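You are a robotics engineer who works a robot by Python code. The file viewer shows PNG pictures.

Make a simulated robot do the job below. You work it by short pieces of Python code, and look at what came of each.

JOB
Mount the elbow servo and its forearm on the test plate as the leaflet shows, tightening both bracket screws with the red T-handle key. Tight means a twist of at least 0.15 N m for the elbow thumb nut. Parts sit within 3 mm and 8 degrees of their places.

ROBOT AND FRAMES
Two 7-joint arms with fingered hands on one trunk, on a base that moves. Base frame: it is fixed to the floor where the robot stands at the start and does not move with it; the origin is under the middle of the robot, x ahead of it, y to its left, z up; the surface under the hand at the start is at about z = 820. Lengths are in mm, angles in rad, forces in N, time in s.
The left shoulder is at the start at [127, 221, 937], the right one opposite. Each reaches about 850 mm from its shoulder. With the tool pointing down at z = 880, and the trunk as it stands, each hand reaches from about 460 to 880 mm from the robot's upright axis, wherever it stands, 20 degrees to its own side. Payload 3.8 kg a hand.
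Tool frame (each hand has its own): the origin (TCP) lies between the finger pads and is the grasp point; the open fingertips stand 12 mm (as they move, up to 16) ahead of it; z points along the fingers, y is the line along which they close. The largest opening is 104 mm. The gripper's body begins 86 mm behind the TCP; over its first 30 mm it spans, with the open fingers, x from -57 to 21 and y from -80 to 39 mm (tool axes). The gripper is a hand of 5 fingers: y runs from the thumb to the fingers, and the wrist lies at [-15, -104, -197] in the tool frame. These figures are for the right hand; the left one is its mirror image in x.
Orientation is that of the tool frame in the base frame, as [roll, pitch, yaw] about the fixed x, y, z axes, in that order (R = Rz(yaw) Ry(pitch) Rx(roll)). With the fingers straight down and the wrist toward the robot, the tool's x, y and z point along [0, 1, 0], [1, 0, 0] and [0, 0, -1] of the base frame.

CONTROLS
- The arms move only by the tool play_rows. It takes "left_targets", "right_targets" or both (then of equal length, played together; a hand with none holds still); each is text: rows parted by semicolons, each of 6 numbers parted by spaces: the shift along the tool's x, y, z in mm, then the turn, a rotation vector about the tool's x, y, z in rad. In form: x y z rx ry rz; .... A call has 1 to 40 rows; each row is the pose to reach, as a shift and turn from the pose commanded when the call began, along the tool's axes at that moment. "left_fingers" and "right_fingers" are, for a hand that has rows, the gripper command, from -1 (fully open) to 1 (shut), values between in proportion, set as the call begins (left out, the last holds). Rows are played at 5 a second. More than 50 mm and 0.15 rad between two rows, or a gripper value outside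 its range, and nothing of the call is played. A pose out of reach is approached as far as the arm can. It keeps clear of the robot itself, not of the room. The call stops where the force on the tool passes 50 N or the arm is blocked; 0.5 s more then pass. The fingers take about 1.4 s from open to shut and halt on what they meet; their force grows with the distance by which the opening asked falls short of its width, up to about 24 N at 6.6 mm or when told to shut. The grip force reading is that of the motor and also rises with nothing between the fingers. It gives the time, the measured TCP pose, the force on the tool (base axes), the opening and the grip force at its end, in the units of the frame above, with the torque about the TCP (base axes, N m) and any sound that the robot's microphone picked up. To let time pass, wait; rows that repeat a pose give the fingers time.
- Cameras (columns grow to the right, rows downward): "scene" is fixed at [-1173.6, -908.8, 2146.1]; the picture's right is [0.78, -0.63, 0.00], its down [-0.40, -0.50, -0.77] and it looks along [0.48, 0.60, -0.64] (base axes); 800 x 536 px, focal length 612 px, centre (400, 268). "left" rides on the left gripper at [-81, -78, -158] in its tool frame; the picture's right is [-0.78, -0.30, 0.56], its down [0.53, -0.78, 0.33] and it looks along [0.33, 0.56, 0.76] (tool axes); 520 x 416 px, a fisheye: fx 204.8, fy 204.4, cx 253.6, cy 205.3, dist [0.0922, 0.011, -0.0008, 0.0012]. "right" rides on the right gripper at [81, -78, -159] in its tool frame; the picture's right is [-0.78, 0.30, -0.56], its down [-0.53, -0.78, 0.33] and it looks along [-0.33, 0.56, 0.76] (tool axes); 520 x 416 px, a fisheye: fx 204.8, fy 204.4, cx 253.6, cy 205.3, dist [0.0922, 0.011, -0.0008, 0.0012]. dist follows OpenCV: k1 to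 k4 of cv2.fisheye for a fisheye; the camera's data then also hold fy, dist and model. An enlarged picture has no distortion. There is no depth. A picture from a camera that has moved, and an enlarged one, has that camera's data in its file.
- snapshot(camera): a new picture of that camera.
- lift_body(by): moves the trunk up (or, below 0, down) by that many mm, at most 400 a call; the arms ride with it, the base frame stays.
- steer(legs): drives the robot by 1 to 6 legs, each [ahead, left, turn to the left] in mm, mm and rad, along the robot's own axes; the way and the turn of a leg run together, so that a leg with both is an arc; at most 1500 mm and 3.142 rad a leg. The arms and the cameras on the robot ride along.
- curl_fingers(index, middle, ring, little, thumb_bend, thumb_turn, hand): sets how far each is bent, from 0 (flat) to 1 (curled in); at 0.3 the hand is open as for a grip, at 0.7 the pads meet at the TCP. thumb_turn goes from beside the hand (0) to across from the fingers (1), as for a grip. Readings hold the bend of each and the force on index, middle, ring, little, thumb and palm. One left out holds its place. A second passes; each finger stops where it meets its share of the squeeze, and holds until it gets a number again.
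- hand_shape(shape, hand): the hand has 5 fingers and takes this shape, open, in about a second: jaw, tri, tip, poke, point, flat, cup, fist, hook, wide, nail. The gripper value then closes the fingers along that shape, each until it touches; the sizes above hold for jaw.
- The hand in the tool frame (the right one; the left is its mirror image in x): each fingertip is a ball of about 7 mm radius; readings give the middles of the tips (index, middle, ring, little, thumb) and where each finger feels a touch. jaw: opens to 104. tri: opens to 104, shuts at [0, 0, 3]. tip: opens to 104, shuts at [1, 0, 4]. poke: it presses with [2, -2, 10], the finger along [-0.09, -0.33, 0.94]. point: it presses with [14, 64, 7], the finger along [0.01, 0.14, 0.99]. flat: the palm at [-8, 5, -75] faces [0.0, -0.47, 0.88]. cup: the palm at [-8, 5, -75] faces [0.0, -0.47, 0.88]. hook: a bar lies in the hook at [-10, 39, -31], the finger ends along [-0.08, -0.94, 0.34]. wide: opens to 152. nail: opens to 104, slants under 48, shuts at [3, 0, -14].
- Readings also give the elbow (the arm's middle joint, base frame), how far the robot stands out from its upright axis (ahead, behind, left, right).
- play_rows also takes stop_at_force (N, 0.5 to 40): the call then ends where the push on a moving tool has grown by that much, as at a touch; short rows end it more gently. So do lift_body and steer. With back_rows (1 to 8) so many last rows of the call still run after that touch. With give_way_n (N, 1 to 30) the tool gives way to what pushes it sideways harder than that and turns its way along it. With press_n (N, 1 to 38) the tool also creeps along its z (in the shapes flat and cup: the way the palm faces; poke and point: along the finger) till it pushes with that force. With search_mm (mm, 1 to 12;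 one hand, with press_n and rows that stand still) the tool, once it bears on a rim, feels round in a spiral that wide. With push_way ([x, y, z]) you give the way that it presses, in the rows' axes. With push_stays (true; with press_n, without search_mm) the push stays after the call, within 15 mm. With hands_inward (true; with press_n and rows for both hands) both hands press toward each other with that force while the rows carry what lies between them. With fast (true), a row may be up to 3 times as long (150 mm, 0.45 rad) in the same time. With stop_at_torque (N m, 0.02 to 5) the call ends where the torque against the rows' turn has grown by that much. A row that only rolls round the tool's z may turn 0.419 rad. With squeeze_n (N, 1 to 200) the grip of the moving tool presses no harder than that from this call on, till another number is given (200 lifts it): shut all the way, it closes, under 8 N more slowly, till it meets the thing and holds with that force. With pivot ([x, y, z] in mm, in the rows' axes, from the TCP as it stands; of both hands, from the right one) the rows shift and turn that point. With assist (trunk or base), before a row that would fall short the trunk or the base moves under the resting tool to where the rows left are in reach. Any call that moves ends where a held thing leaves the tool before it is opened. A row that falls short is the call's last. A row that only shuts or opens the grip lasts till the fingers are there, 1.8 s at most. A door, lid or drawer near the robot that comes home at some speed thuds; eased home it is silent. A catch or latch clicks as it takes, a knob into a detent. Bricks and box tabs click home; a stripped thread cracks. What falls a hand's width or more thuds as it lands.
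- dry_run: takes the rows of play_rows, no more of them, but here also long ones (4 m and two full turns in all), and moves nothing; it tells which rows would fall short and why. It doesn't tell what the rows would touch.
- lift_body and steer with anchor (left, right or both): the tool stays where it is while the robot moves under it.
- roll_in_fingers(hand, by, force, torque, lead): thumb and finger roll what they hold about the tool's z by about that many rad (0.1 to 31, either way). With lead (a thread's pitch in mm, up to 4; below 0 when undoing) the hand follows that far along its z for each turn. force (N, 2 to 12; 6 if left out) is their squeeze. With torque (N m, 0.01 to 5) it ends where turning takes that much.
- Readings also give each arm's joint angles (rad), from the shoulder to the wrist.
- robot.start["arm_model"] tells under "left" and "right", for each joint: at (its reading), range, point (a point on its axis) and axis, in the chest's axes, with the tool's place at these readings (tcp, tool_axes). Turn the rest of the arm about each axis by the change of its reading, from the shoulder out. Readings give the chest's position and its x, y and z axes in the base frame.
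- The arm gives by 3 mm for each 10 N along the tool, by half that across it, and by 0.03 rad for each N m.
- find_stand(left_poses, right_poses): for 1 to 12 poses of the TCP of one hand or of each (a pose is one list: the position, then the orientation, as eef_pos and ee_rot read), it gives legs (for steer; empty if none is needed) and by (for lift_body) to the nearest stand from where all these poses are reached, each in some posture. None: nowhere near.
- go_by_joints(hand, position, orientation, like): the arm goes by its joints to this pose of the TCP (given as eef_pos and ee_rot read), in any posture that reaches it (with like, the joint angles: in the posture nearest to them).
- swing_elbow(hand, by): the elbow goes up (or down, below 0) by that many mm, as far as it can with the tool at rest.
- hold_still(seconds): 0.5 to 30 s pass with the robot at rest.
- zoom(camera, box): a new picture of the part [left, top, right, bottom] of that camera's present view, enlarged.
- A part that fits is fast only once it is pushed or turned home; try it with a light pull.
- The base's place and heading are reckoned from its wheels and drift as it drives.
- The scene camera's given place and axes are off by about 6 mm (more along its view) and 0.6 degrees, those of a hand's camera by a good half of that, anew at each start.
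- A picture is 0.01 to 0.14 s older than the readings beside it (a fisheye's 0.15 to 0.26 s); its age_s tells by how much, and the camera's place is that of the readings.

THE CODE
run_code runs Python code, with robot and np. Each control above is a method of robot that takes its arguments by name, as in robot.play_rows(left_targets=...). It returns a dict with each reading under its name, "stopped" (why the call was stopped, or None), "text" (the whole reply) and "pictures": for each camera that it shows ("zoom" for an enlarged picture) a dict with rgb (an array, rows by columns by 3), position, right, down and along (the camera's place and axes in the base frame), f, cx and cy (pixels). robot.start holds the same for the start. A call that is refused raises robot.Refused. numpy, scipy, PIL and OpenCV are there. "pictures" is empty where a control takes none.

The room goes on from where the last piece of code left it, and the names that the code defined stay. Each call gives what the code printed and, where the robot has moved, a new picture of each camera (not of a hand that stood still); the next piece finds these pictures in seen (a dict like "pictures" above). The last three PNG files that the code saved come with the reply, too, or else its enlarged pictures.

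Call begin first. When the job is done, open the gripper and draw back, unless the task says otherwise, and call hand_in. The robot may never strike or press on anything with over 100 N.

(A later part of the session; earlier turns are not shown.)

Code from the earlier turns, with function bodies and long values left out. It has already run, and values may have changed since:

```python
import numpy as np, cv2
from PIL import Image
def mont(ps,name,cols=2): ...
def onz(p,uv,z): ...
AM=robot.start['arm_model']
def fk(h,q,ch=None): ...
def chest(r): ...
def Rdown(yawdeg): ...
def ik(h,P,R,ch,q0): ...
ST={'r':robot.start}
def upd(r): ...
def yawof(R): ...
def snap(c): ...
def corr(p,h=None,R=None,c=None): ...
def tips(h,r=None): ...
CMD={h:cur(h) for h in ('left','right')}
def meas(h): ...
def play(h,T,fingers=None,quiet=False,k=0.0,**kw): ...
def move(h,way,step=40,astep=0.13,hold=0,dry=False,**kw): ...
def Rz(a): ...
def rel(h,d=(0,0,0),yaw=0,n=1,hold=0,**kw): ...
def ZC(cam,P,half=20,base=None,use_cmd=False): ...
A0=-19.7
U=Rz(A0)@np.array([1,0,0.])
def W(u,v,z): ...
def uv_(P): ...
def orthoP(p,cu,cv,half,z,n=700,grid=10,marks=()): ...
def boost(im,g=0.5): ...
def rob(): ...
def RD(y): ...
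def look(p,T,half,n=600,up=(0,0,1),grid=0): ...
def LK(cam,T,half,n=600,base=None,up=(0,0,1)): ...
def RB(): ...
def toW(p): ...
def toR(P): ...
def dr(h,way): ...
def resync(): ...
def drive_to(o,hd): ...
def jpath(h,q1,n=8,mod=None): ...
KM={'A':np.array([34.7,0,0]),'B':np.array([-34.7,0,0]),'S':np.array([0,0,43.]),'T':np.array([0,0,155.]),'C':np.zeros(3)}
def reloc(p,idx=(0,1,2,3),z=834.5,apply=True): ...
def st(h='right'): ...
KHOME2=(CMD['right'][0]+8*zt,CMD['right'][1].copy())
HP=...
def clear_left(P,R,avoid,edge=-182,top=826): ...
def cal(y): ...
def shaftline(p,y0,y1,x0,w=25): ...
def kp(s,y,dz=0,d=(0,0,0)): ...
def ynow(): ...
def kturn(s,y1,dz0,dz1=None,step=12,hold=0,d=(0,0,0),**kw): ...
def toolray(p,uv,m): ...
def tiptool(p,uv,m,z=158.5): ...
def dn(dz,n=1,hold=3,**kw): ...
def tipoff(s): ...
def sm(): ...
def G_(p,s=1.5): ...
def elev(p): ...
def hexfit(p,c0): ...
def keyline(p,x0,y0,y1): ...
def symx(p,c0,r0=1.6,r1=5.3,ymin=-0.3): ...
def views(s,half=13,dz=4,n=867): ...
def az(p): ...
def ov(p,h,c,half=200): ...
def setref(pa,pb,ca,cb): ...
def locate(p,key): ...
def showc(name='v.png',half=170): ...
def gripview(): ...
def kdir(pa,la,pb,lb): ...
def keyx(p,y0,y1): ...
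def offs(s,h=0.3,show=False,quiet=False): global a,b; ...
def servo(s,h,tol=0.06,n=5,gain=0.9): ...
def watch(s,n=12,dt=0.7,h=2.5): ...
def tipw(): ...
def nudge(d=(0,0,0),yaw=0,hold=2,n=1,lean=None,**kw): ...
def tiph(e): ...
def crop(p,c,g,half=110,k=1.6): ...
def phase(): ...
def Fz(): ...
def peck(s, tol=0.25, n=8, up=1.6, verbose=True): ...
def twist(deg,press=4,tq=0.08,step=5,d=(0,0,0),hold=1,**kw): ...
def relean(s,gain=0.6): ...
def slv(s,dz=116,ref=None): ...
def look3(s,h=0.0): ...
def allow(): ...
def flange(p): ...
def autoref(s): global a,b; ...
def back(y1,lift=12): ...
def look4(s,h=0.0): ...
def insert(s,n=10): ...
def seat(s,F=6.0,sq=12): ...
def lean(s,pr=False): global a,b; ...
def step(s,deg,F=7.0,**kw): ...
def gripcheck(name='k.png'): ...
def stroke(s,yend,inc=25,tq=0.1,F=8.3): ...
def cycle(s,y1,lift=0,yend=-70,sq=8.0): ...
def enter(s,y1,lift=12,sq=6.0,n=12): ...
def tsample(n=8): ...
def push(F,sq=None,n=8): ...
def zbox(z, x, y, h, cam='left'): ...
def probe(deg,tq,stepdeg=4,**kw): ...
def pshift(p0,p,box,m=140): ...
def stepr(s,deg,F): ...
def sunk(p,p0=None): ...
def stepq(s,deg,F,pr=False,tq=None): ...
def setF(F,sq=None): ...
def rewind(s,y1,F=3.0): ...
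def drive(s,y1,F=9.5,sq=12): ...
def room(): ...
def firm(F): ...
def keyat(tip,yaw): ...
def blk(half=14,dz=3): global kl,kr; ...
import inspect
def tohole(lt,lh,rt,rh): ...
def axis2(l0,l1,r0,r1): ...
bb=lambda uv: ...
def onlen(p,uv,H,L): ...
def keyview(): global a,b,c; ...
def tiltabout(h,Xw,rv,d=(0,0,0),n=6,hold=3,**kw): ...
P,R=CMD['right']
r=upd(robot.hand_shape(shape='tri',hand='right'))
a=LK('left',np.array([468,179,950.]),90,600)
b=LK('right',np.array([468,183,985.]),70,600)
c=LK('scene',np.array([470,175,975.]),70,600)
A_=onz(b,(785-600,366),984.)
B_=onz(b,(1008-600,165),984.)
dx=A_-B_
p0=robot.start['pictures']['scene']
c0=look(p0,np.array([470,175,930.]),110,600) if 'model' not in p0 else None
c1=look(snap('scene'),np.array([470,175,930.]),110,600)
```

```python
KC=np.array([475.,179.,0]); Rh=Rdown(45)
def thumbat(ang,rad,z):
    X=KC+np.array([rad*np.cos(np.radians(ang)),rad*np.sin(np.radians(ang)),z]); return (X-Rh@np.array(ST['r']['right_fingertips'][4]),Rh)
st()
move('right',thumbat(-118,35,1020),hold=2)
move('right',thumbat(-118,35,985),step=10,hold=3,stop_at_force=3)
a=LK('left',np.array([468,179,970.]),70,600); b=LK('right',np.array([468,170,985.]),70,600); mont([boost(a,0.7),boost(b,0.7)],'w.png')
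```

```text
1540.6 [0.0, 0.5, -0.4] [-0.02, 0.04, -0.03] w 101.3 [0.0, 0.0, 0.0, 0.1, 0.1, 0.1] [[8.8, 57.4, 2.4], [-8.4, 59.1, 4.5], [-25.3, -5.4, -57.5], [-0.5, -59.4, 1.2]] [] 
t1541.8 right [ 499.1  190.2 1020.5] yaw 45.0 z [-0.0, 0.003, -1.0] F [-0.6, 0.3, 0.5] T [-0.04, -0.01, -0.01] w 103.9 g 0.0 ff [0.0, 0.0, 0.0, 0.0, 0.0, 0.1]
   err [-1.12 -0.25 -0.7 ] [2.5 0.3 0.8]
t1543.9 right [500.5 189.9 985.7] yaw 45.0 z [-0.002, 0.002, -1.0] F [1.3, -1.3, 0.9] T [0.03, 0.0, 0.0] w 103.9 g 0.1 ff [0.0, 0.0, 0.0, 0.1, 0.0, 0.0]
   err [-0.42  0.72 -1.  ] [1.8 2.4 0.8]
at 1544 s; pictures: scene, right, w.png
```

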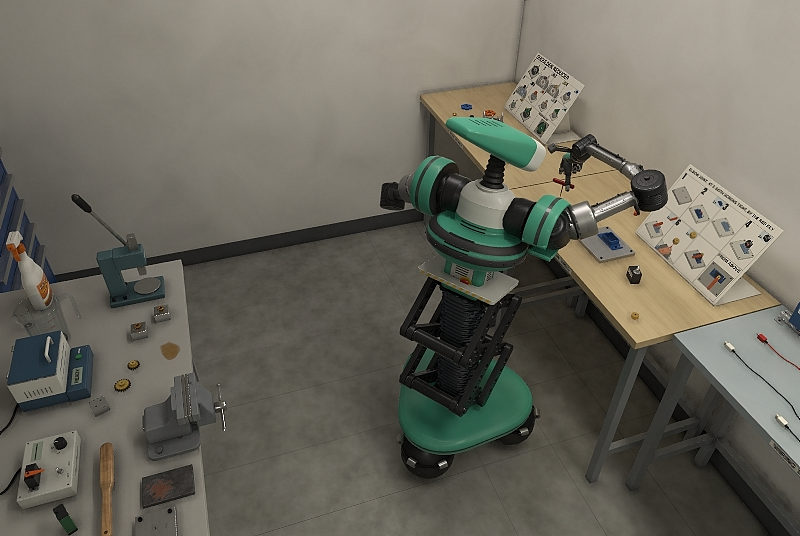

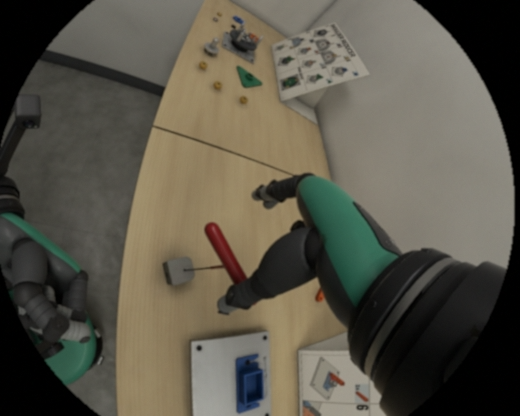

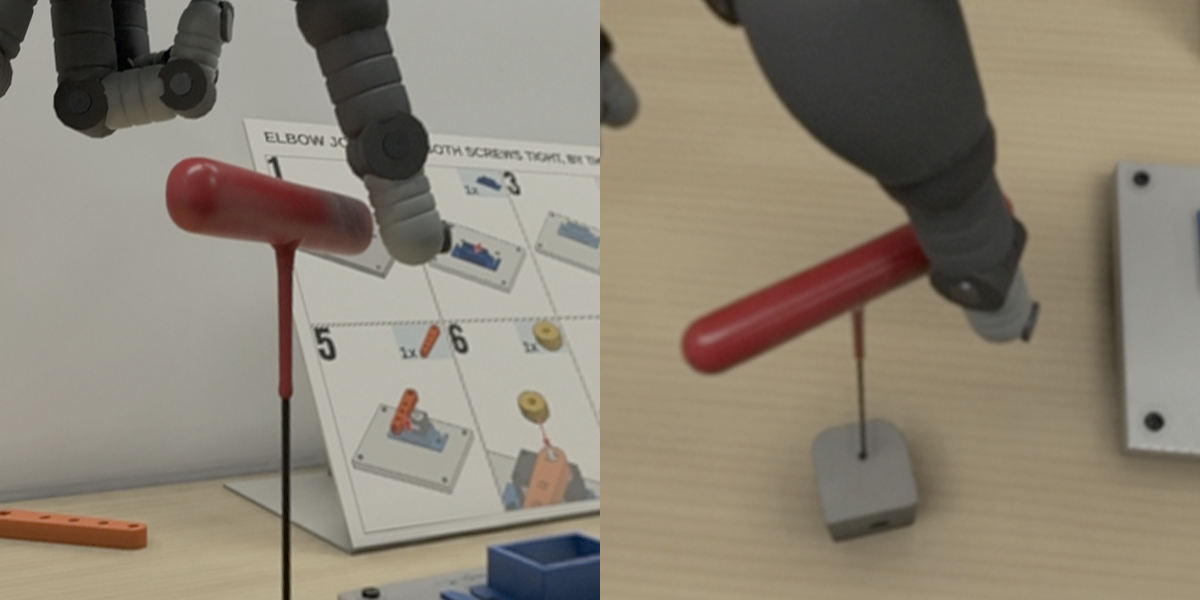

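```python
T=[thumbat(a_,34,985) for a_ in np.linspace(-114,-61,30)]; play('right',T+[T[-1]]*3,stop_at_force=3); st()
move('right',thumbat(-78,36,985),step=4,hold=1,quiet=True)
move('right',thumbat(-78,36,1040),step=15,hold=3)
a=LK('left',np.array([468,179,930.]),110,600); b=LK('right',np.array([473,180,985.]),70,600); mont([boost(a,0.7),boost(b,0.7)],'w.png')
```

```text
t1550.7 right [535.5 191.3 985.9] yaw 45.0 z [-0.002, 0.001, -1.0] F [0.2, 0.0, 0.4] T [-0.02, -0.02, 0.02] w 103.9 g 0.0 ff [0.0, 0.0, 0.0, 0.0, 0.0, 0.0]
   err [ 1.66  0.95 -0.8 ] [1.1 1.7 0.8]
1550.7 [0.2, 0.0, 0.4] [-0.02, -0.02, 0.02] w 103.9 [0.0, 0.0, 0.0, 0.0, 0.0, 0.0] [[8.5, 59.8, 2.8], [-8.4, 59.1, 4.5], [-24.9, -7.4, -56.7], [0.9, -59.0, 1.7]] [] 
t1553.1 right [ 524.8  185.4 1040.9] yaw 45.0 z [-0.002, 0.001, -1.0] F [-0.6, -0.7, 0.0] T [-0.02, 0.02, 0.0] w 103.9 g 0.0 ff [0.0, 0.0, 0.0, 0.0, 0.0, 0.1]
   err [-0.04  0.53 -0.8 ] [1.1 1.7 0.8]
at 1553 s; pictures: scene, right, w.png
```

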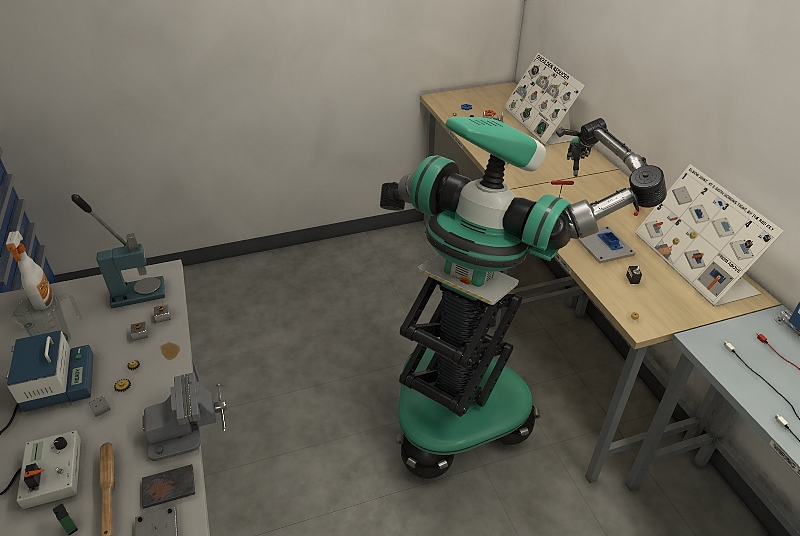

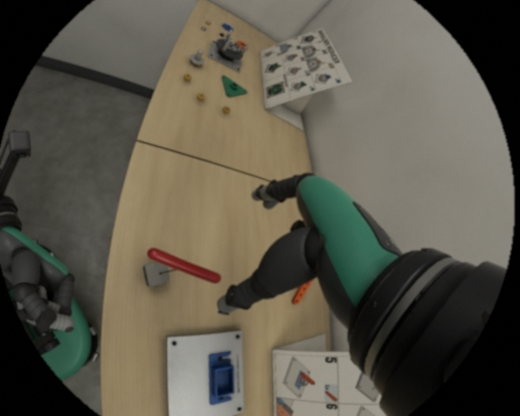

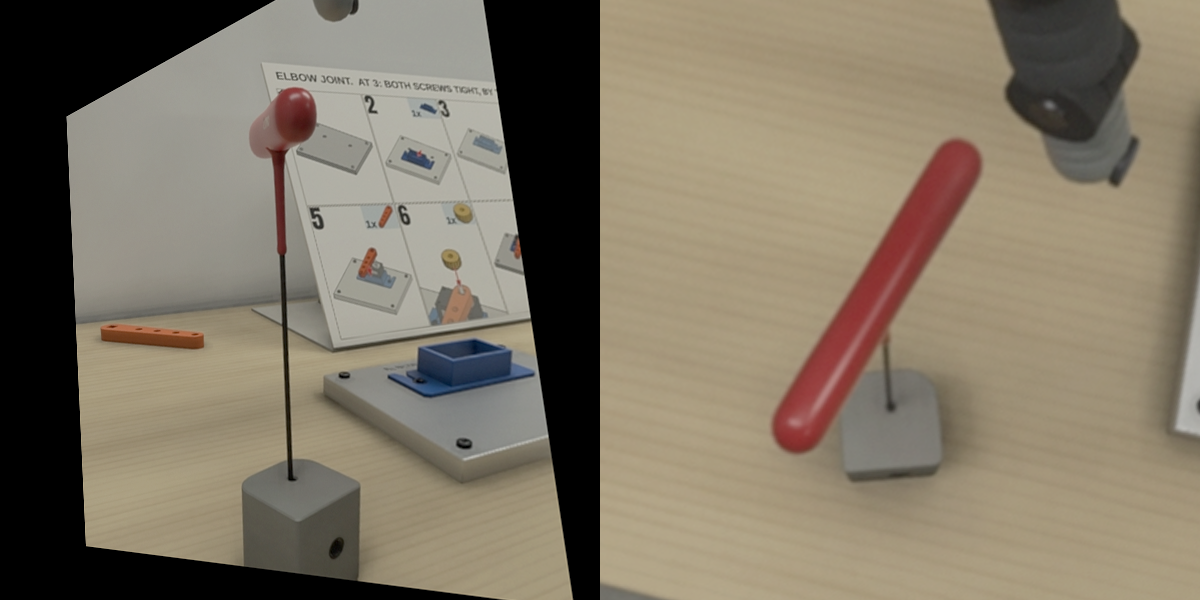

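```python
A_=onz(b,(799-600,424),986.); B_=onz(b,(957-600,163),986.); dx=A_-B_; print(np.degrees(np.arctan2(dx[1],dx[0])),uv_((A_+B_)/2))
```

```text
141.32398938862698 [-89.31 192.4  986.  ]
at 1553 s; pictures: none, as the robot has not moved
```

```python
print(HP)
def arm_pts(h,q,ch):
    P,R,pts=fk(h,q,ch); m=np.array([1 if h=='left' else -1,1,1]); o=[(P+R@(p*m),r_) for p,r_ in HP]
    for t in np.linspace(0,1,5): o.append((pts[3]*(1-t)+pts[5]*t,70-25*t))
    for t in np.linspace(0.3,1,3): o.append((pts[1]*(1-t)+pts[3]*t,70))
    return o
def d_key(X): 
    dh=np.hypot(X[0]+90,X[1]-190)-45; dv=X[2]-995; return max(dh,dv) if min(dh,dv)<0 else np.hypot(dh,dv)
def d_leaf(X):
    # leaflet: slab from u=157,z=826 leaning back 32 deg, 300 long, v from -420 to 25
    e=np.array([np.sin(np.radians(32)),np.cos(np.radians(32))]); w=np.array([X[0]-157,X[2]-826]); t=np.clip(w@e,0,300); dd=np.linalg.norm(w-t*e); dv=max(0,X[1]-25,-430-X[1]); return np.hypot(dd,dv)
def d_bench(X):
    du=-182-X[0]; dz=X[2]-826; return max(du,dz) if min(du,dz)<0 else np.hypot(du,dz)
def clr(h,q,ch=None):
    ch=ch or chest(ST['r']); o=[(uv_(p),r_) for p,r_ in arm_pts(h,q,ch)]
    return [int(min(f(X)-r_ for X,r_ in o)) for f in (d_key,d_leaf,d_bench)]
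ch=chest(ST['r']); QL=np.array([1.854,0.862,-0.62,1.773,1.457,-1.981,0.452]); QR=np.array([0.314,1.84,0.553,2.1,1.957,-1.346,0.344])
for h,q1 in (('left',QL),('right',QR)):
    q0=np.array(ST['r'][h+'_joint angles'])
    for t in np.linspace(0,1,7):
        q=q0+(q1-q0)*t; P,R,pts=fk(h,q,ch); print(h,round(t,2),'rob',toR(P).round(),'uv',uv_(P).round(),'z',R[:,2].round(2),'yaw',round(yawof(R)-np.degrees(0.233)),'elb',toR(pts[3]).round(),clr(h,q))
```

```text
[(array([  15., -104., -197.]), 50), (array([  15.,  -55., -135.]), 45), (array([ 10.,   0., -80.]), 45), (array([ 10.,  15., -30.]), 38), (array([ 40.,  10., -45.]), 25), (array([-25., -20., -50.]), 30), (array([-20.,  18., -20.]), 15), (array([ -81.,  -78., -165.]), 28)]
left 0.0 rob [326. -75. 945.] uv [-228.   95.  945.] z [-0.08 -0.89  0.44] yaw -41 elb [159. 439. 905.] [75, 368, 60]
left 0.17 rob [350. -62. 950.] uv [-216.  120.  950.] z [-0.31 -0.94  0.1 ] yaw -34 elb [196. 438. 927.] [42, 362, 66]
left 0.33 rob [390. -30. 961.] uv [-202.  169.  961.] z [-0.38 -0.88 -0.3 ] yaw -32 elb [227. 437. 957.] [17, 372, 86]
left 0.5 rob [437.  20. 990.] uv [-193.  237.  990.] z [-0.31 -0.7  -0.64] yaw -30 elb [252. 436. 993.] [35, 411, 135]
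left 0.67 rob [ 475.   85. 1043.] uv [-200.  312. 1043.] z [-0.18 -0.46 -0.87] yaw -28 elb [ 268.  436. 1033.] [109, 483, 199]
left 0.83 rob [ 490.  158. 1116.] uv [-231.  380. 1116.] z [-0.06 -0.21 -0.98] yaw -25 elb [ 274.  435. 1076.] [208, 573, 281]
left 1.0 rob [ 470.  233. 1197.] uv [-291.  430. 1197.] z [ 0.01  0.   -1.  ] yaw -20 elb [ 272.  434. 1120.] [313, 673, 374]
right 0.0 rob [ 542.  -86. 1041.] uv [ -45.  212. 1041.] z [-0.  0. -1.] yaw 32 elb [ 254. -409. 1214.] [41, 304, 207]
right 0.17 rob [ 533. -137. 1064.] uv [ -24.  166. 1064.] z [ 0.03 -0.04 -1.  ] yaw 28 elb [ 221. -428. 1227.] [68, 278, 230]
right 0.33 rob [ 517. -180. 1084.] uv [ -12.  121. 1084.] z [ 0.04 -0.07 -1.  ] yaw 24 elb [ 187. -445. 1231.] [98, 262, 247]
right 0.5 rob [ 495. -216. 1100.] uv [  -8.   79. 1100.] z [ 0.04 -0.07 -1.  ] yaw 21 elb [ 155. -461. 1227.] [124, 257, 247]
right 0.67 rob [ 471. -243. 1110.] uv [ -12.   44. 1110.] z [ 0.03 -0.06 -1.  ] yaw 20 elb [ 127. -475. 1216.] [148, 259, 245]
right 0.83 rob [ 447. -260. 1115.] uv [ -22.   15. 1115.] z [ 0.01 -0.03 -1.  ] yaw 19 elb [ 105. -487. 1199.] [166, 269, 242]
right 1.0 rob [ 422. -268. 1117.] uv [ -37.   -6. 1117.] z [-0.01  0.   -1.  ] yaw 20 elb [  90. -497. 1177.] [178, 282, 237]
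at 1553 s; pictures: none, as the robot has not moved
```

```python
resync()
move('right',jpath('right',QR,6)); print(ST['r']['right_joint angles'])
P,R=CMD['left']; way=[(P-U*20+np.array([0,0,100]),R)]; print(dr('left',way))
move('left',way); print(ST['r']['left_joint angles'])
ch=chest(ST['r']); q0=np.array(ST['r']['left_joint angles'])
for t in np.linspace(0,1,7):
    q=q0+(QL-q0)*t; P,R,pts=fk('left',q,ch); print(round(t,2),'rob',toR(P).round(),clr('left',q))
way=jpath('left',QL,6); print(dr('left',way))
```

```text
t1555.4 right [ 450.4  -18.9 1119. ] yaw 33.5 z [-0.007, 0.002, -1.0] F [-0.3, -0.1, -0.6] T [0.01, 0.02, -0.01] w 103.9 g 0.0 ff [0.0, 0.0, 0.0, 0.1, 0.0, 0.0]
   err [1.25 0.28 2.05] [ 0.1 -0.1 -3.8]
[-0.278, 1.744, 1.222, 2.094, 1.852, -1.492, 0.4]
left hand would fall short: row 1 (row 1: joint 4 at its end (1 is at the shoulder); short by 19.0 mm and 0.0 rad; the last pose is in reach with the trunk moved by 50.0 mm; with assist the robot looks for a place from which the rows are in reach)
t1556.4 left [ 298.3  152.3 1026.4] yaw -27.4 z [-0.08, -0.894, 0.44] F [0.4, 0.2, 0.2] T [-0.02, 0.0, 0.05] w 96.3 g 0.1 ff [0.1, 0.0, 0.0, 0.1, 0.1, 0.0]
   err [  5.2  -1.9 -18.1] [1.1 1.5 1.3]
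    ['left hand out of reach, approached as far as the arm can: row 3 (row 3: joint 4 at its end (1 is at the shoulder); short by 19.0 mm and 0.0 rad)']
[0.993, 1.077, -1.152, 2.515, 1.831, -0.159, 1.712]
0.0 rob [ 315.  -65. 1026.] [87, 407, 135]
0.17 rob [ 348.  -58. 1013.] [48, 390, 129]
0.33 rob [ 397.  -28. 1013.] [21, 396, 141]
0.5 rob [ 446.   21. 1034.] [55, 435, 182]
0.67 rob [ 482.   87. 1078.] [134, 502, 235]
0.83 rob [ 492.  160. 1134.] [223, 583, 300]
1.0 rob [ 472.  233. 1193.] [310, 671, 370]
every row is in reach
at 1556 s; pictures: scene, right, left
```

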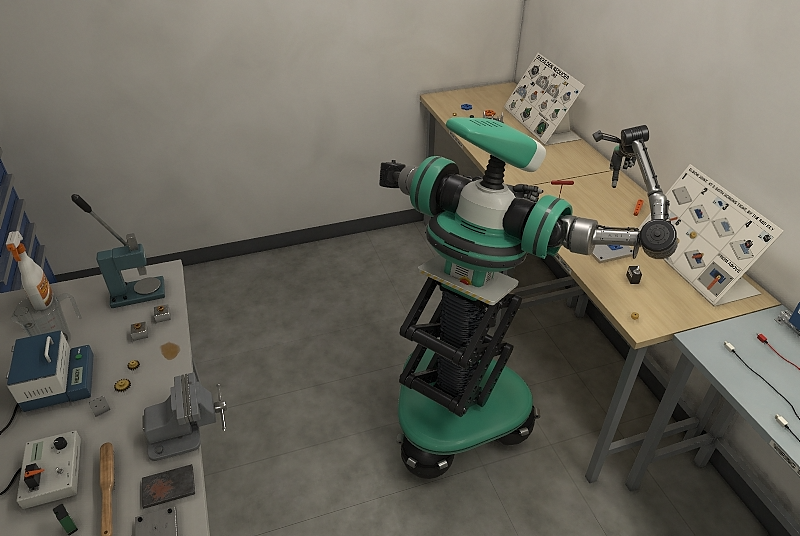

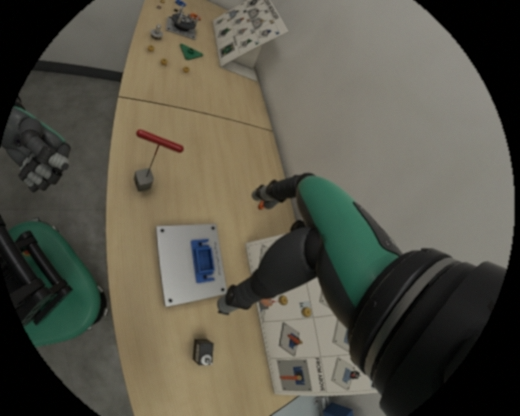

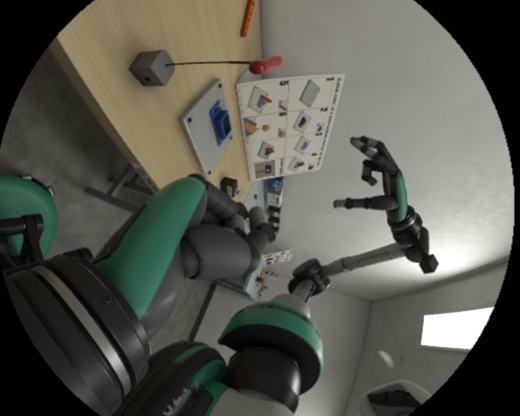

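```python
way=jpath('left',QL,8,mod=lambda t,P,R:(P+np.array([0,0,60*np.sin(np.pi*min(1,t*1.2))]),R)); t=dr('left',way); print(t)
if t.startswith('every'):
    move('left',way); print(ST['r']['left_joint angles'])
c=LK('right',W(235,-190,950),220,1200); mont([boost(c,0.8)],'w.png',1)
```

```text
every row is in reach
t1561.2 left [ 383.1  479.8 1194. ] yaw -6.9 z [0.006, -0.002, -1.0] F [1.0, 0.3, -0.1] T [0.01, 0.02, -0.02] w 96.3 g 0.0 ff [0.1, 0.0, 0.1, 0.1, 0.1, 0.0]
   err [ 1.61 -0.47  0.81] [-5.9 -2.7 -4.2]
[2.058, 0.997, -0.922, 1.773, 1.614, -1.808, 0.454]
at 1561 s; pictures: scene, left, w.png
```

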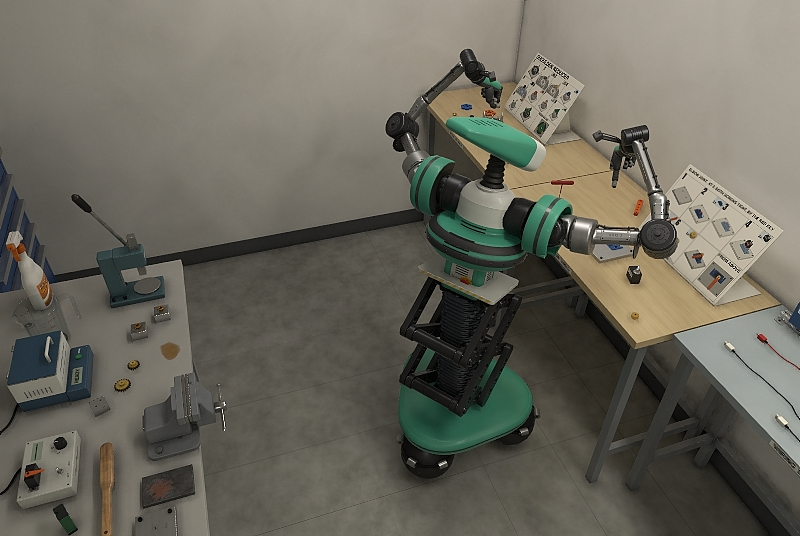

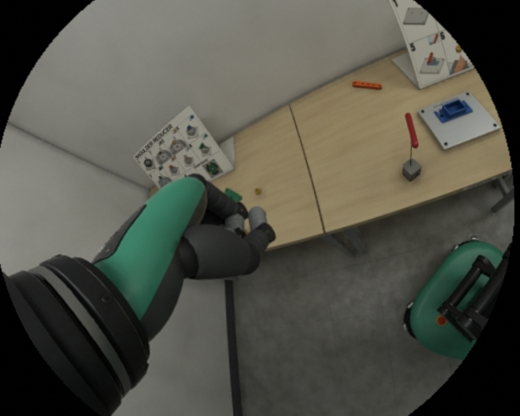

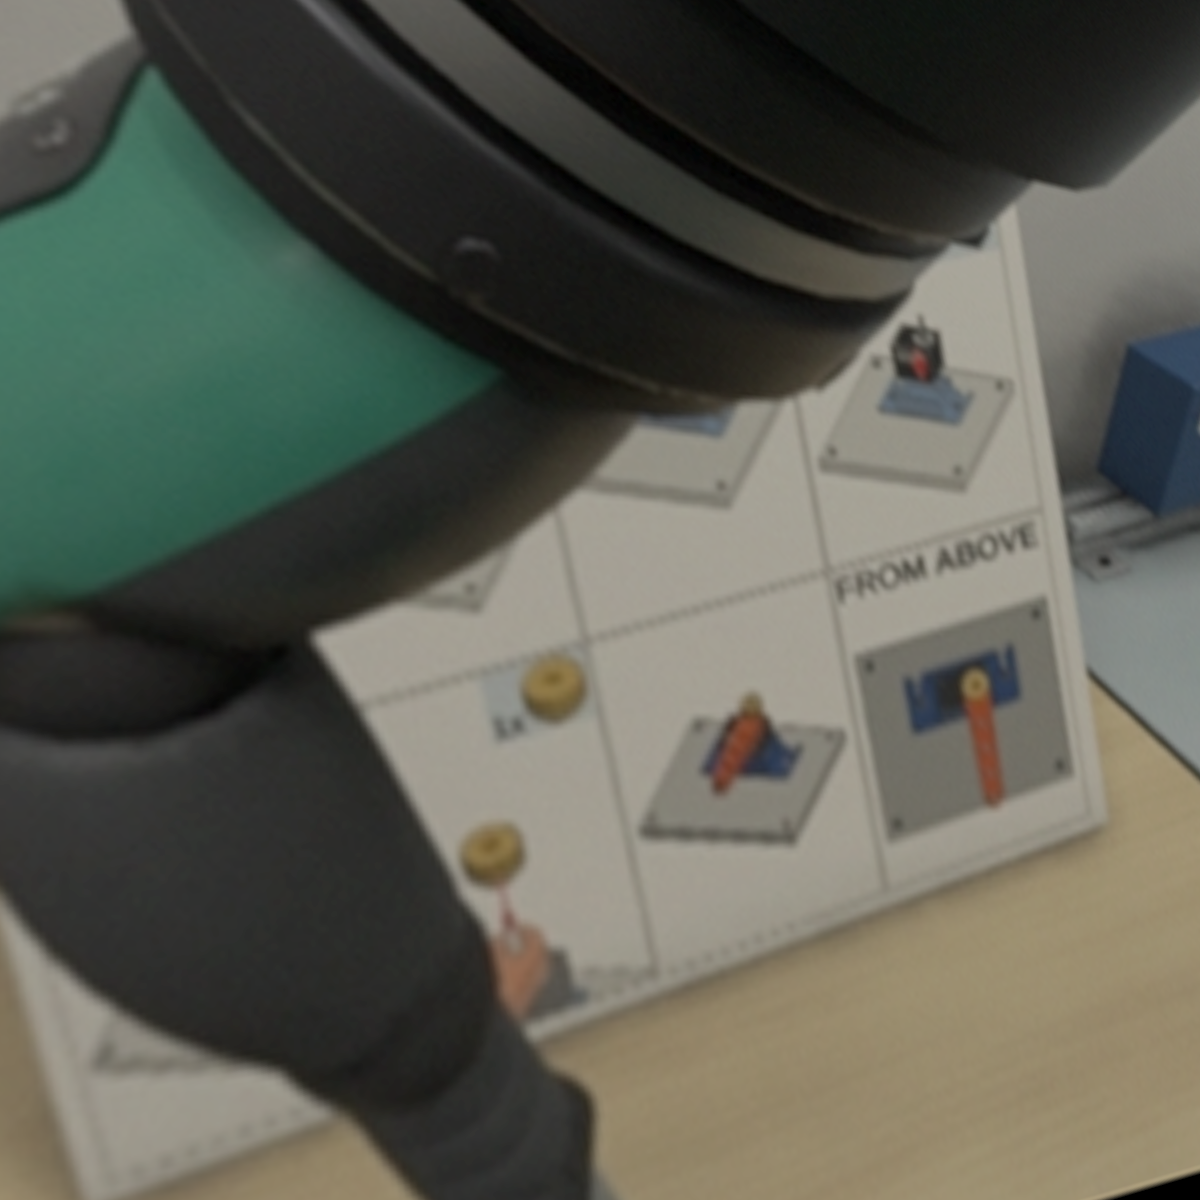

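```python
def simstand(stand,hd,dz,poses):
    o,R0=RB(); ch=chest(ST['r']); cr=(R0.T@(ch[0]-o)+np.array([0,0,dz]),R0.T@ch[1])
    Rn=Rz(hd+A0); on=W(stand[0],stand[1],0); chn=(on+Rn@cr[0],Rn@cr[1])
    for name,h,p,y in poses:
        rg=np.array(AM[h]['range']); q,e=ik(h,W(*p),RD(y),chn,QL if h=='left' else QR); mg=np.minimum(q-rg[:,0],rg[:,1]-q)
        print('  ',name,h,'e %.3f'%e,'mg %.2f j%d'%(mg.min(),mg.argmin()+1),q.round(2),'elb',uv_(fk(h,q,chn)[2][3]).round(),clr(h,q,chn))
poses=[('servo','right',(-10,-191,860),-16),('pocket','right',(21,0,875),0),('nut','right',(-121,-356,845),0),('stud','right',(21,-11,905),0),('stud+','right',(21,-11,905),60),('stud-','right',(21,-11,905),-30),
('fore','left',(280,182,832),-46),('boss','left',(0,-11,885),-90)]
for s,hd,dz in [((-480,50),0,0),((-480,100),0,0),((-480,60),0,-60),((-460,100),-10,0)]:
    print(s,hd,dz); simstand(s,hd,dz,poses)
```

```text
(-480, 50) 0 0
   servo right e 0.000 mg 0.15 j4 [-0.46  2.04  0.53  2.36  0.98 -1.11  1.62] elb [-295. -424. 1180.] [211, 130, 26]
   pocket right e 0.000 mg 0.03 j2 [-0.91  2.54  1.1   2.11  1.09 -1.18  1.64] elb [-170. -314. 1179.] [54, 106, 41]
   nut right e 0.000 mg 0.08 j4 [-0.39  0.63  0.87  2.43  1.02 -1.46  0.05] elb [-517. -361.  889.] [404, 229, 11]
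   stud right e 0.000 mg 0.03 j2 [-0.73  2.54  1.01  2.13  1.22 -1.1   1.61] elb [-190. -315. 1218.] [81, 122, 71]
   stud+ right e 0.000 mg 0.16 j2 [-0.67  2.4   0.84  1.97  2.03 -0.55 -0.12] elb [-214. -350. 1212.] [143, 121, 71]
   stud- right e 0.087 mg 0.03 j1 [-1.12  2.54  1.41  2.06  1.12 -1.63  1.96] elb [-155. -312. 1137.] [92, 128, 70]
   fore left e 0.024 mg 0.16 j4 [ 1.63  0.06 -0.83  0.19  1.3  -1.06 -0.85] elb [-115.  270. 1057.] [3, 130, -1]
   boss left e 0.000 mg 0.62 j6 [ 1.3   0.36 -0.99  1.68  1.41 -1.39 -0.45] elb [-151.  353.  966.] [-28, 129, 50]
(-480, 100) 0 0
   servo right e 0.000 mg 0.17 j4 [-0.29  1.82  0.36  2.34  0.96 -1.11  1.4 ] elb [-341. -400. 1142.] [211, 130, 26]
   pocket right e 0.000 mg 0.07 j2 [-0.64  2.49  0.81  2.18  1.14 -0.96  1.66] elb [-206. -279. 1227.] [54, 106, 41]
   nut right e 0.000 mg 0.22 j4 [-0.51  0.72  0.99  2.29  1.16 -1.34 -0.04] elb [-529. -332.  921.] [400, 229, 11]
   stud right e 0.000 mg 0.10 j2 [-0.53  2.47  0.77  2.19  1.25 -0.94  1.57] elb [-227. -286. 1245.] [81, 122, 71]
   stud+ right e 0.000 mg 0.25 j2 [-0.56  2.31  0.69  1.99  2.19 -0.55 -0.35] elb [-241. -322. 1217.] [143, 121, 71]
   stud- right e 0.000 mg 0.03 j2 [-0.78  2.54  1.05  2.1   1.28 -1.44  1.99] elb [-184. -265. 1208.] [81, 128, 71]
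   fore left e 0.034 mg 0.16 j4 [ 1.66  0.   -1.14  0.19  1.55 -0.99 -0.77] elb [-117.  296. 1057.] [19, 130, -1]
   boss left e 0.000 mg 0.63 j2 [ 1.35  0.23 -1.05  1.57  1.37 -1.36 -0.41] elb [-139.  363.  973.] [-24, 129, 50]
(-480, 60) 0 -60
   servo right e 0.000 mg 0.16 j4 [-0.21  2.02  0.48  2.35  1.2  -1.14  1.46] elb [-324. -417. 1138.] [211, 130, 26]
   pocket right e 0.000 mg 0.03 j2 [-0.65  2.54  1.02  2.11  1.32 -1.11  1.56] elb [-201. -305. 1174.] [54, 106, 41]
   nut right e 0.000 mg 0.10 j4 [-0.38  0.79  1.03  2.41  1.19 -1.55  0.13] elb [-499. -386.  859.] [404, 229, 11]
   stud right e 0.000 mg 0.03 j2 [-0.5   2.54  0.95  2.11  1.45 -1.06  1.49] elb [-225. -306. 1201.] [81, 122, 71]
   stud+ right e 0.000 mg 0.17 j2 [-0.52  2.39  0.83  1.94  2.23 -0.66 -0.24] elb [-237. -343. 1178.] [143, 121, 71]
   stud- right e 0.042 mg 0.03 j2 [-1.11  2.54  1.57  2.02  1.19 -1.78  1.86] elb [-156. -301. 1084.] [85, 128, 70]
   fore left e 0.014 mg 0.16 j4 [ 1.74  0.05 -0.9   0.19  1.34 -1.14 -0.79] elb [-114.  275. 1025.] [-16, 130, -1]
   boss left e 0.000 mg 0.53 j6 [ 1.41  0.3  -0.94  1.64  1.46 -1.48 -0.39] elb [-136.  345.  933.] [-44, 129, 37]
(-460, 100) -10 0
   servo right e 0.000 mg 0.24 j4 [-0.51  2.17  0.57  2.27  1.03 -0.95  1.53] elb [-330. -382. 1199.] [211, 130, 26]
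   pocket right e 0.000 mg 0.03 j2 [-1.08  2.54  1.28  2.1   1.03 -1.21  1.47] elb [-205. -313. 1142.] [54, 106, 41]
   nut right e 0.000 mg 0.24 j4 [-0.42  0.95  0.76  2.27  1.16 -1.25  0.06] elb [-541. -363.  947.] [404, 229, 11]
   stud right e 0.000 mg 0.03 j2 [-0.87  2.54  1.16  2.11  1.18 -1.12  1.47] elb [-222. -311. 1191.] [81, 122, 71]
   stud+ right e 0.000 mg 0.10 j2 [-0.78  2.46  0.97  1.91  2.12 -0.61 -0.31] elb [-244. -328. 1199.] [143, 121, 71]
   stud- right e 0.147 mg 0.03 j1 [-1.12  2.54  1.41  2.1   1.09 -1.49  1.86] elb [-203. -313. 1137.] [98, 129, 69]
   fore left e 0.000 mg 0.86 j6 [ 1.34  0.51 -0.81  1.    1.18 -1.15 -0.38] elb [-85. 387. 985.] [76, 131, -2]
   boss left e 0.000 mg 0.66 j6 [ 1.27  0.5  -0.99  1.84  1.36 -1.34 -0.25] elb [-92. 382. 965.] [-19, 129, 50]
at 1561 s; pictures: none, as the robot has not moved
```

```python
simstand((-510,110),-15,0,poses[:6])
drive_to(W(-510,110,0),A0-15)
p=corr(snap('right'),'right',meas('right')[1]); print(uv_(meas('right')[0]),uv_(meas('left')[0]))
z=ZC('right',W(0,0,835),70,p); Image.fromarray(orthoP(z,0,0,120,834.5,700,20)).save('w.png')
```

```text
servo right e 0.000 mg 0.15 j2 [-0.68  2.41  0.71  2.    1.15 -0.83  1.45] elb [-354. -346. 1208.] [211, 130, 26]
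   pocket right e 0.226 mg 0.03 j1 [-1.12  2.54  1.26  1.95  1.   -0.89  1.35] elb [-290. -325. 1132.] [89, 114, 42]
   nut right e 0.000 mg 0.45 j4 [-0.09  1.45  0.25  2.06  1.29 -0.94  0.25] elb [-553. -407. 1046.] [404, 229, 11]
   stud right e 0.156 mg 0.03 j2 [-1.12  2.54  1.36  1.93  1.08 -1.01  1.25] elb [-290. -324. 1135.] [101, 127, 71]
   stud+ right e 0.086 mg 0.03 j1 [-1.12  2.54  1.32  1.67  1.97 -0.75 -0.38] elb [-290. -324. 1134.] [144, 126, 72]
   stud- right e 0.358 mg 0.03 j1 [-1.12  2.54  1.36  1.98  1.02 -1.17  1.75] elb [-290. -324. 1135.] [119, 135, 69]
None [53.8, 269.5, -0.645] (array([-512.35,  111.1 ]), np.float64(-14.615424927377017)) [520.0, 371.0, 533.0, 572.0]
[-169.55 -252.93 1119.4 ] [   4.42  219.02 1193.3 ]
at 1565 s; pictures: scene, right, left, w.png
```

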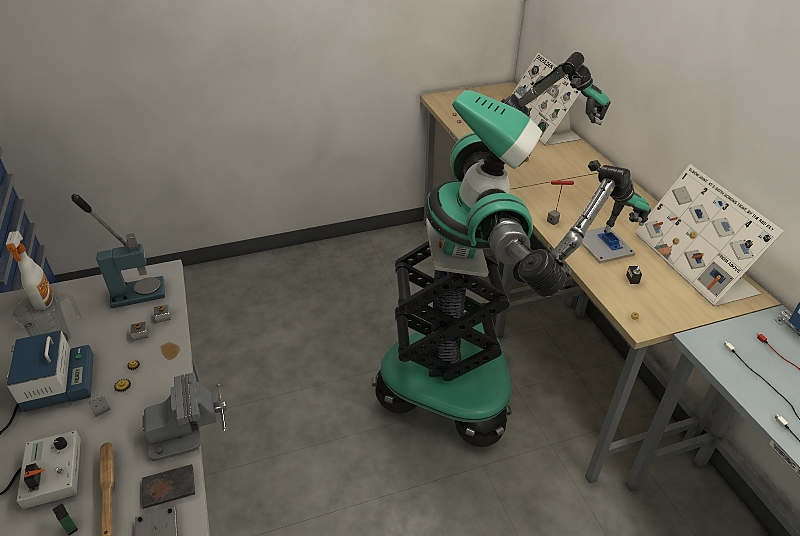

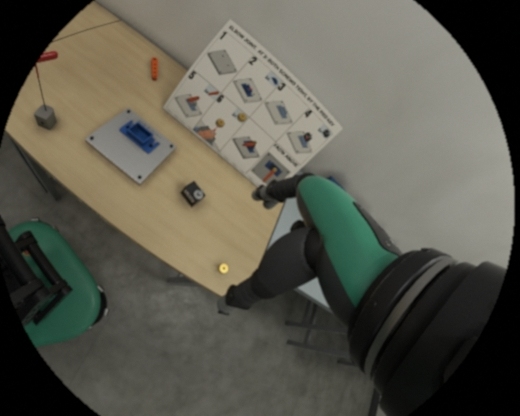

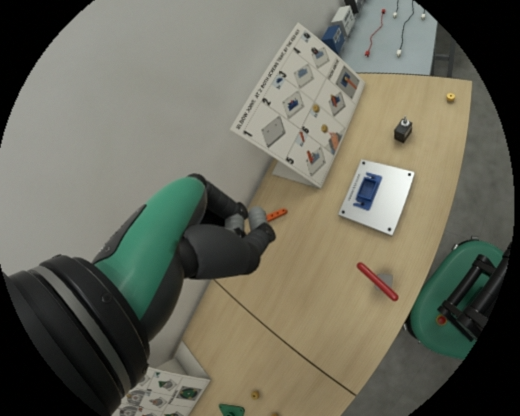

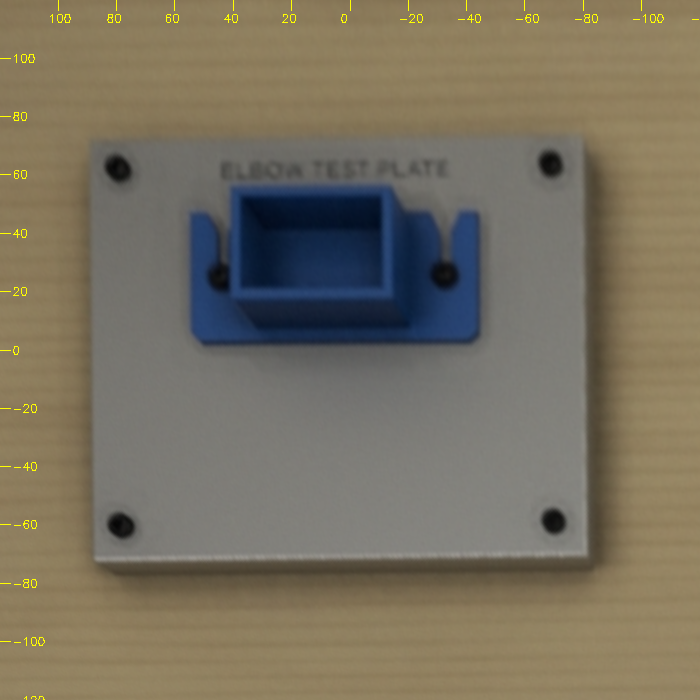

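```python
reloc(z)
for s,hd,dz in [((-520,200),-5,0),((-520,200),-5,-100),((-520,150),0,-100),((-540,220),-10,-100),((-500,150),5,-60)]:
    print(s,hd,dz); simstand(s,hd,dz,poses[:6])
```

```text
shift [1.66 4.72] turn 0.56 scale 1.0090
(-520, 200) -5 0
   servo right e 0.000 mg 0.51 j4 [-0.39  1.92  0.41  2.01  1.14 -0.84  1.09] elb [-403. -300. 1158.] [211, 130, 26]
   pocket right e 0.000 mg 0.18 j2 [-0.64  2.39  0.72  2.01  1.21 -0.78  1.31] elb [-296. -224. 1213.] [54, 106, 41]
   nut right e 0.000 mg 0.68 j4 [-0.31  1.06  0.78  1.84  1.31 -1.21 -0.2 ] elb [-533. -283.  965.] [379, 229, 10]
   stud right e 0.000 mg 0.18 j2 [-0.53  2.38  0.67  2.01  1.34 -0.77  1.21] elb [-312. -225. 1231.] [81, 122, 71]
   stud+ right e 0.000 mg 0.31 j2 [-0.77  2.25  0.86  1.69  2.34 -0.77 -0.73] elb [-306. -250. 1178.] [143, 121, 71]
   stud- right e 0.000 mg 0.03 j2 [-0.59  2.54  0.75  1.97  1.34 -1.11  1.77] elb [-282. -189. 1241.] [81, 128, 71]
(-520, 200) -5 -100
   servo right e 0.000 mg 0.53 j4 [-0.13  1.97  0.39  1.98  1.42 -0.99  0.91] elb [-421. -293. 1089.] [211, 130, 26]
   pocket right e 0.000 mg 0.12 j2 [-0.36  2.44  0.67  1.97  1.61 -0.81  1.06] elb [-332. -208. 1167.] [54, 106, 41]
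   nut right e 0.000 mg 0.49 j6 [-0.02  1.11  0.8   1.83  1.31 -1.52 -0.15] elb [-495. -293.  870.] [369, 229, 11]
   stud right e 0.000 mg 0.13 j2 [-0.29  2.43  0.66  1.94  1.71 -0.84  0.95] elb [-346. -211. 1175.] [81, 122, 71]
   stud+ right e 0.000 mg 0.26 j2 [-0.56  2.3   0.84  1.62  2.47 -0.95 -0.71] elb [-321. -238. 1120.] [143, 121, 71]
   stud- right e 0.000 mg 0.03 j2 [-0.4   2.54  0.8   1.9   1.59 -1.19  1.55] elb [-316. -185. 1177.] [81, 128, 71]
(-520, 150) 0 -100
   servo right e 0.000 mg 0.40 j4 [-0.01  1.86  0.34  2.12  1.32 -1.14  1.04] elb [-398. -344. 1067.] [211, 130, 26]
   pocket right e 0.000 mg 0.12 j2 [-0.33  2.45  0.68  2.03  1.56 -0.87  1.22] elb [-302. -240. 1172.] [54, 106, 41]
   nut right e 0.000 mg 0.43 j6 [-0.21  0.99  1.02  2.02  1.28 -1.58 -0.05] elb [-490. -326.  851.] [383, 229, 10]
   stud right e 0.000 mg 0.13 j2 [-0.25  2.44  0.65  2.01  1.67 -0.89  1.11] elb [-319. -242. 1181.] [81, 122, 71]
   stud+ right e 0.000 mg 0.33 j2 [-0.52  2.24  0.85  1.74  2.35 -0.91 -0.53] elb [-298. -282. 1116.] [143, 121, 71]
   stud- right e 0.000 mg 0.03 j2 [-0.39  2.54  0.83  1.94  1.59 -1.27  1.66] elb [-285. -216. 1178.] [81, 128, 71]
(-540, 220) -10 -100
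   servo right e 0.000 mg 0.36 j2 [-0.33  2.2   0.49  1.8   1.59 -0.82  0.84] elb [-428. -251. 1126.] [211, 130, 26]
   pocket right e 0.000 mg 0.03 j2 [-0.5   2.54  0.77  1.81  1.67 -0.78  0.93] elb [-352. -185. 1158.] [54, 106, 41]
   nut right e 0.000 mg 0.79 j6 [ 0.05  1.44  0.45  1.66  1.55 -1.22 -0.14] elb [-534. -298.  953.] [395, 229, 10]
   stud right e 0.000 mg 0.03 j2 [-0.43  2.54  0.75  1.77  1.79 -0.8   0.83] elb [-365. -183. 1170.] [81, 122, 71]
   stud+ right e 0.000 mg 0.11 j2 [-0.72  2.45  0.97  1.41  2.52 -1.01 -0.82] elb [-333. -206. 1112.] [143, 121, 71]
   stud- right e 0.000 mg 0.03 j2 [-0.67  2.54  1.08  1.74  1.45 -1.3   1.44] elb [-326. -185. 1132.] [81, 128, 70]
(-500, 150) 5 -60
   servo right e 0.000 mg 0.24 j4 [-0.05  1.27  0.51  2.27  0.98 -1.51  0.86] elb [-377. -342.  947.] [211, 130, 26]
   pocket right e 0.000 mg 0.28 j2 [-0.28  2.28  0.55  2.22  1.35 -0.91  1.37] elb [-270. -260. 1188.] [54, 106, 41]
   nut right e 0.000 mg 0.41 j4 [-0.37  0.76  1.21  2.1   1.25 -1.57 -0.16] elb [-486. -290.  858.] [352, 229, 10]
   stud right e 0.000 mg 0.27 j2 [-0.15  2.29  0.49  2.2   1.48 -0.9   1.26] elb [-292. -260. 1204.] [81, 122, 71]
   stud+ right e 0.000 mg 0.50 j2 [-0.34  2.06  0.62  1.94  2.23 -0.83 -0.47] elb [-284. -300. 1139.] [143, 121, 71]
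   stud- right e 0.000 mg 0.09 j2 [-0.25  2.48  0.61  2.14  1.54 -1.19  1.81] elb [-262. -214. 1226.] [81, 128, 71]
at 1565 s; pictures: none, as the robot has not moved
```

```python
drive_to(W(-520,195,0),A0-1)
way=[(W(-10,-191,960),RD(-14))]; t=dr('right',way); print(t)
if t.startswith('every'): move('right',way,hold=4); print(ST['r']['right_joint angles'])
p=corr(snap('right'),'right',meas('right')[1]); z=ZC('right',W(0,0,835),95,p); reloc(z)
s=ZC('right',W(-10,-191,850),50,p)
mont([orthoP(z,0,0,120,834.5,700,20),boost(orthoP(s,-10,-191,60,863,700,10),0.6)],'w.png')
```

```text
None [81.6, 349.7, -0.401] (array([-516.89,  196.16]), np.float64(-1.1925493436914891)) [520.0, 355.0, 533.0, 571.0]
every row is in reach
t1569.8 right [ 408.2 -200.5  959.5] yaw -35.5 z [0.002, 0.002, -1.0] F [-0.4, 0.0, 0.1] T [-0.01, 0.0, -0.02] w 103.9 g 0.2 ff [0.1, 0.1, 0.1, 0.0, 0.0, 0.0]
   err [-0.43 -2.58 -0.5 ] [ 2.1 -2.2  5.7]
[-0.487, 1.653, 0.899, 2.032, 1.265, -1.241, 0.794]
shift [-0.8  -2.98] turn -0.42 scale 1.0116
at 1570 s; pictures: scene, right, left, w.png
```

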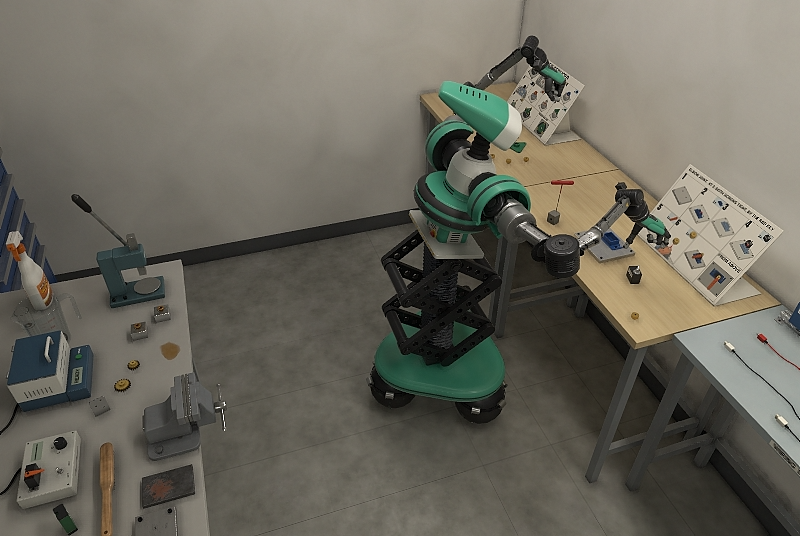

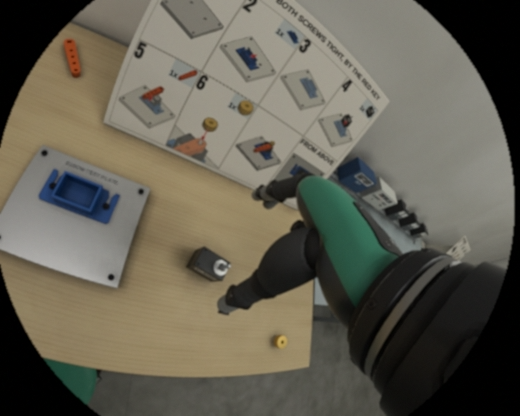

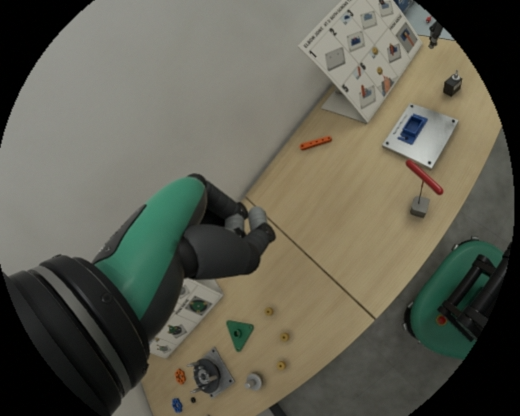

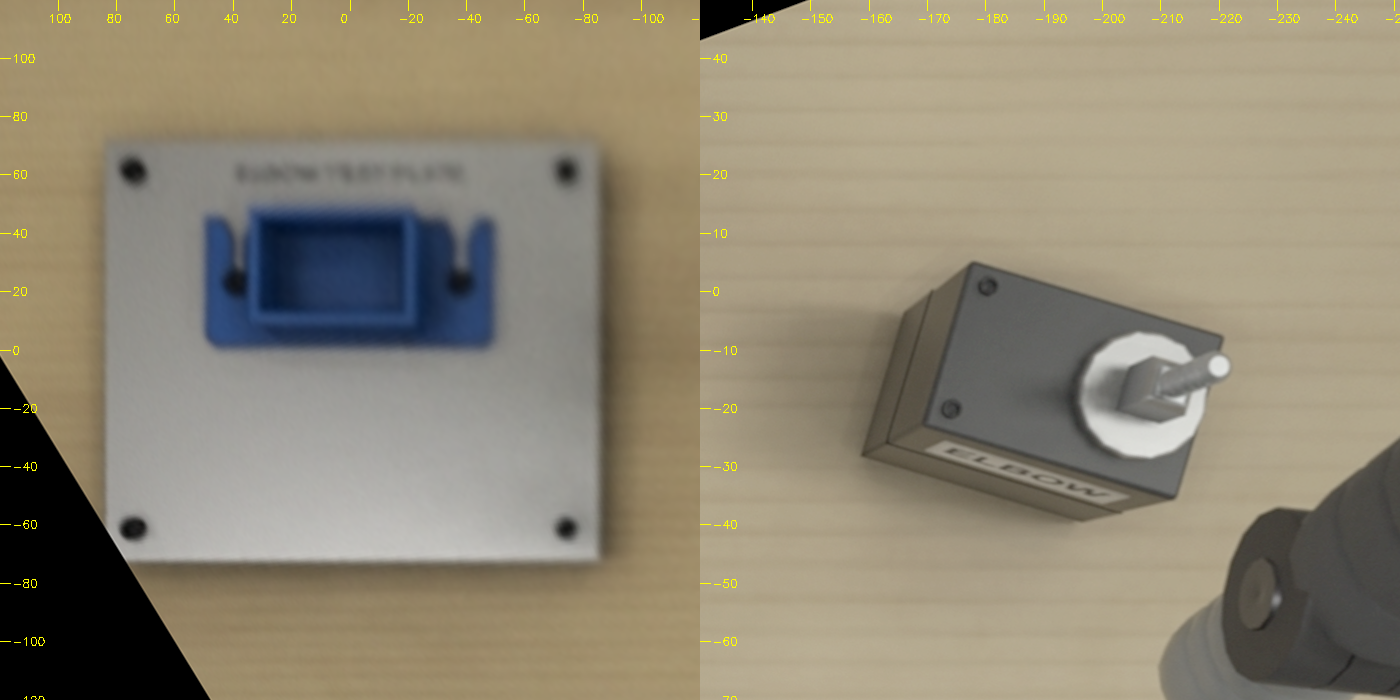

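```python
resync()
move('right',(W(-15.2,-195.1,895),RD(-16.5)),step=20,hold=5,fingers=-0.05,squeeze_n=8); st()
def cp(h='right'): return corr(snap(h),h,meas(h)[1])
s=ZC('right',W(-15,-195,850),60,cp())
tp=[uv_(t) for t in tips('right')]; print(np.round(tp,1),uv_(meas('right')[0]))
mont([boost(orthoP(s,-15,-195,50,863,800,10,marks=[t[:2] for t in tp]),0.6),boost(LK('right',W(-15,-195,860),55,800),0.6)],'w.png')
```

```text
t1571.7 right [ 399.6 -198.9  895.9] yaw -39.1 z [0.002, 0.001, -1.0] F [0.6, 0.0, 0.5] T [0.0, -0.02, 0.06] w 54.6 g 0.0 ff [0.0, 0.0, 0.0, 0.1, 0.0, 0.1]
   err [0.45 2.73 0.9 ] [ 1.2 -1.7 -6.3]
1571.7 [0.6, 0.0, 0.5] [0.0, -0.02, 0.06] w 54.6 [0.0, 0.0, 0.0, 0.1, 0.0, 0.1] [[7.2, 34.1, 4.7], [-9.1, 35.1, 4.0], [-25.2, -6.5, -54.5], [-0.1, -35.5, 3.4]] [] 
[[  18.9 -195.4  891.2]
 [  15.1 -211.3  891.9]
 [ -29.4 -214.7  950.3]
 [ -34.4 -224.4  957.7]
 [ -49.8 -182.2  892.5]] [ -15.82 -192.4   895.9 ]
at 1572 s; pictures: scene, right, w.png
```

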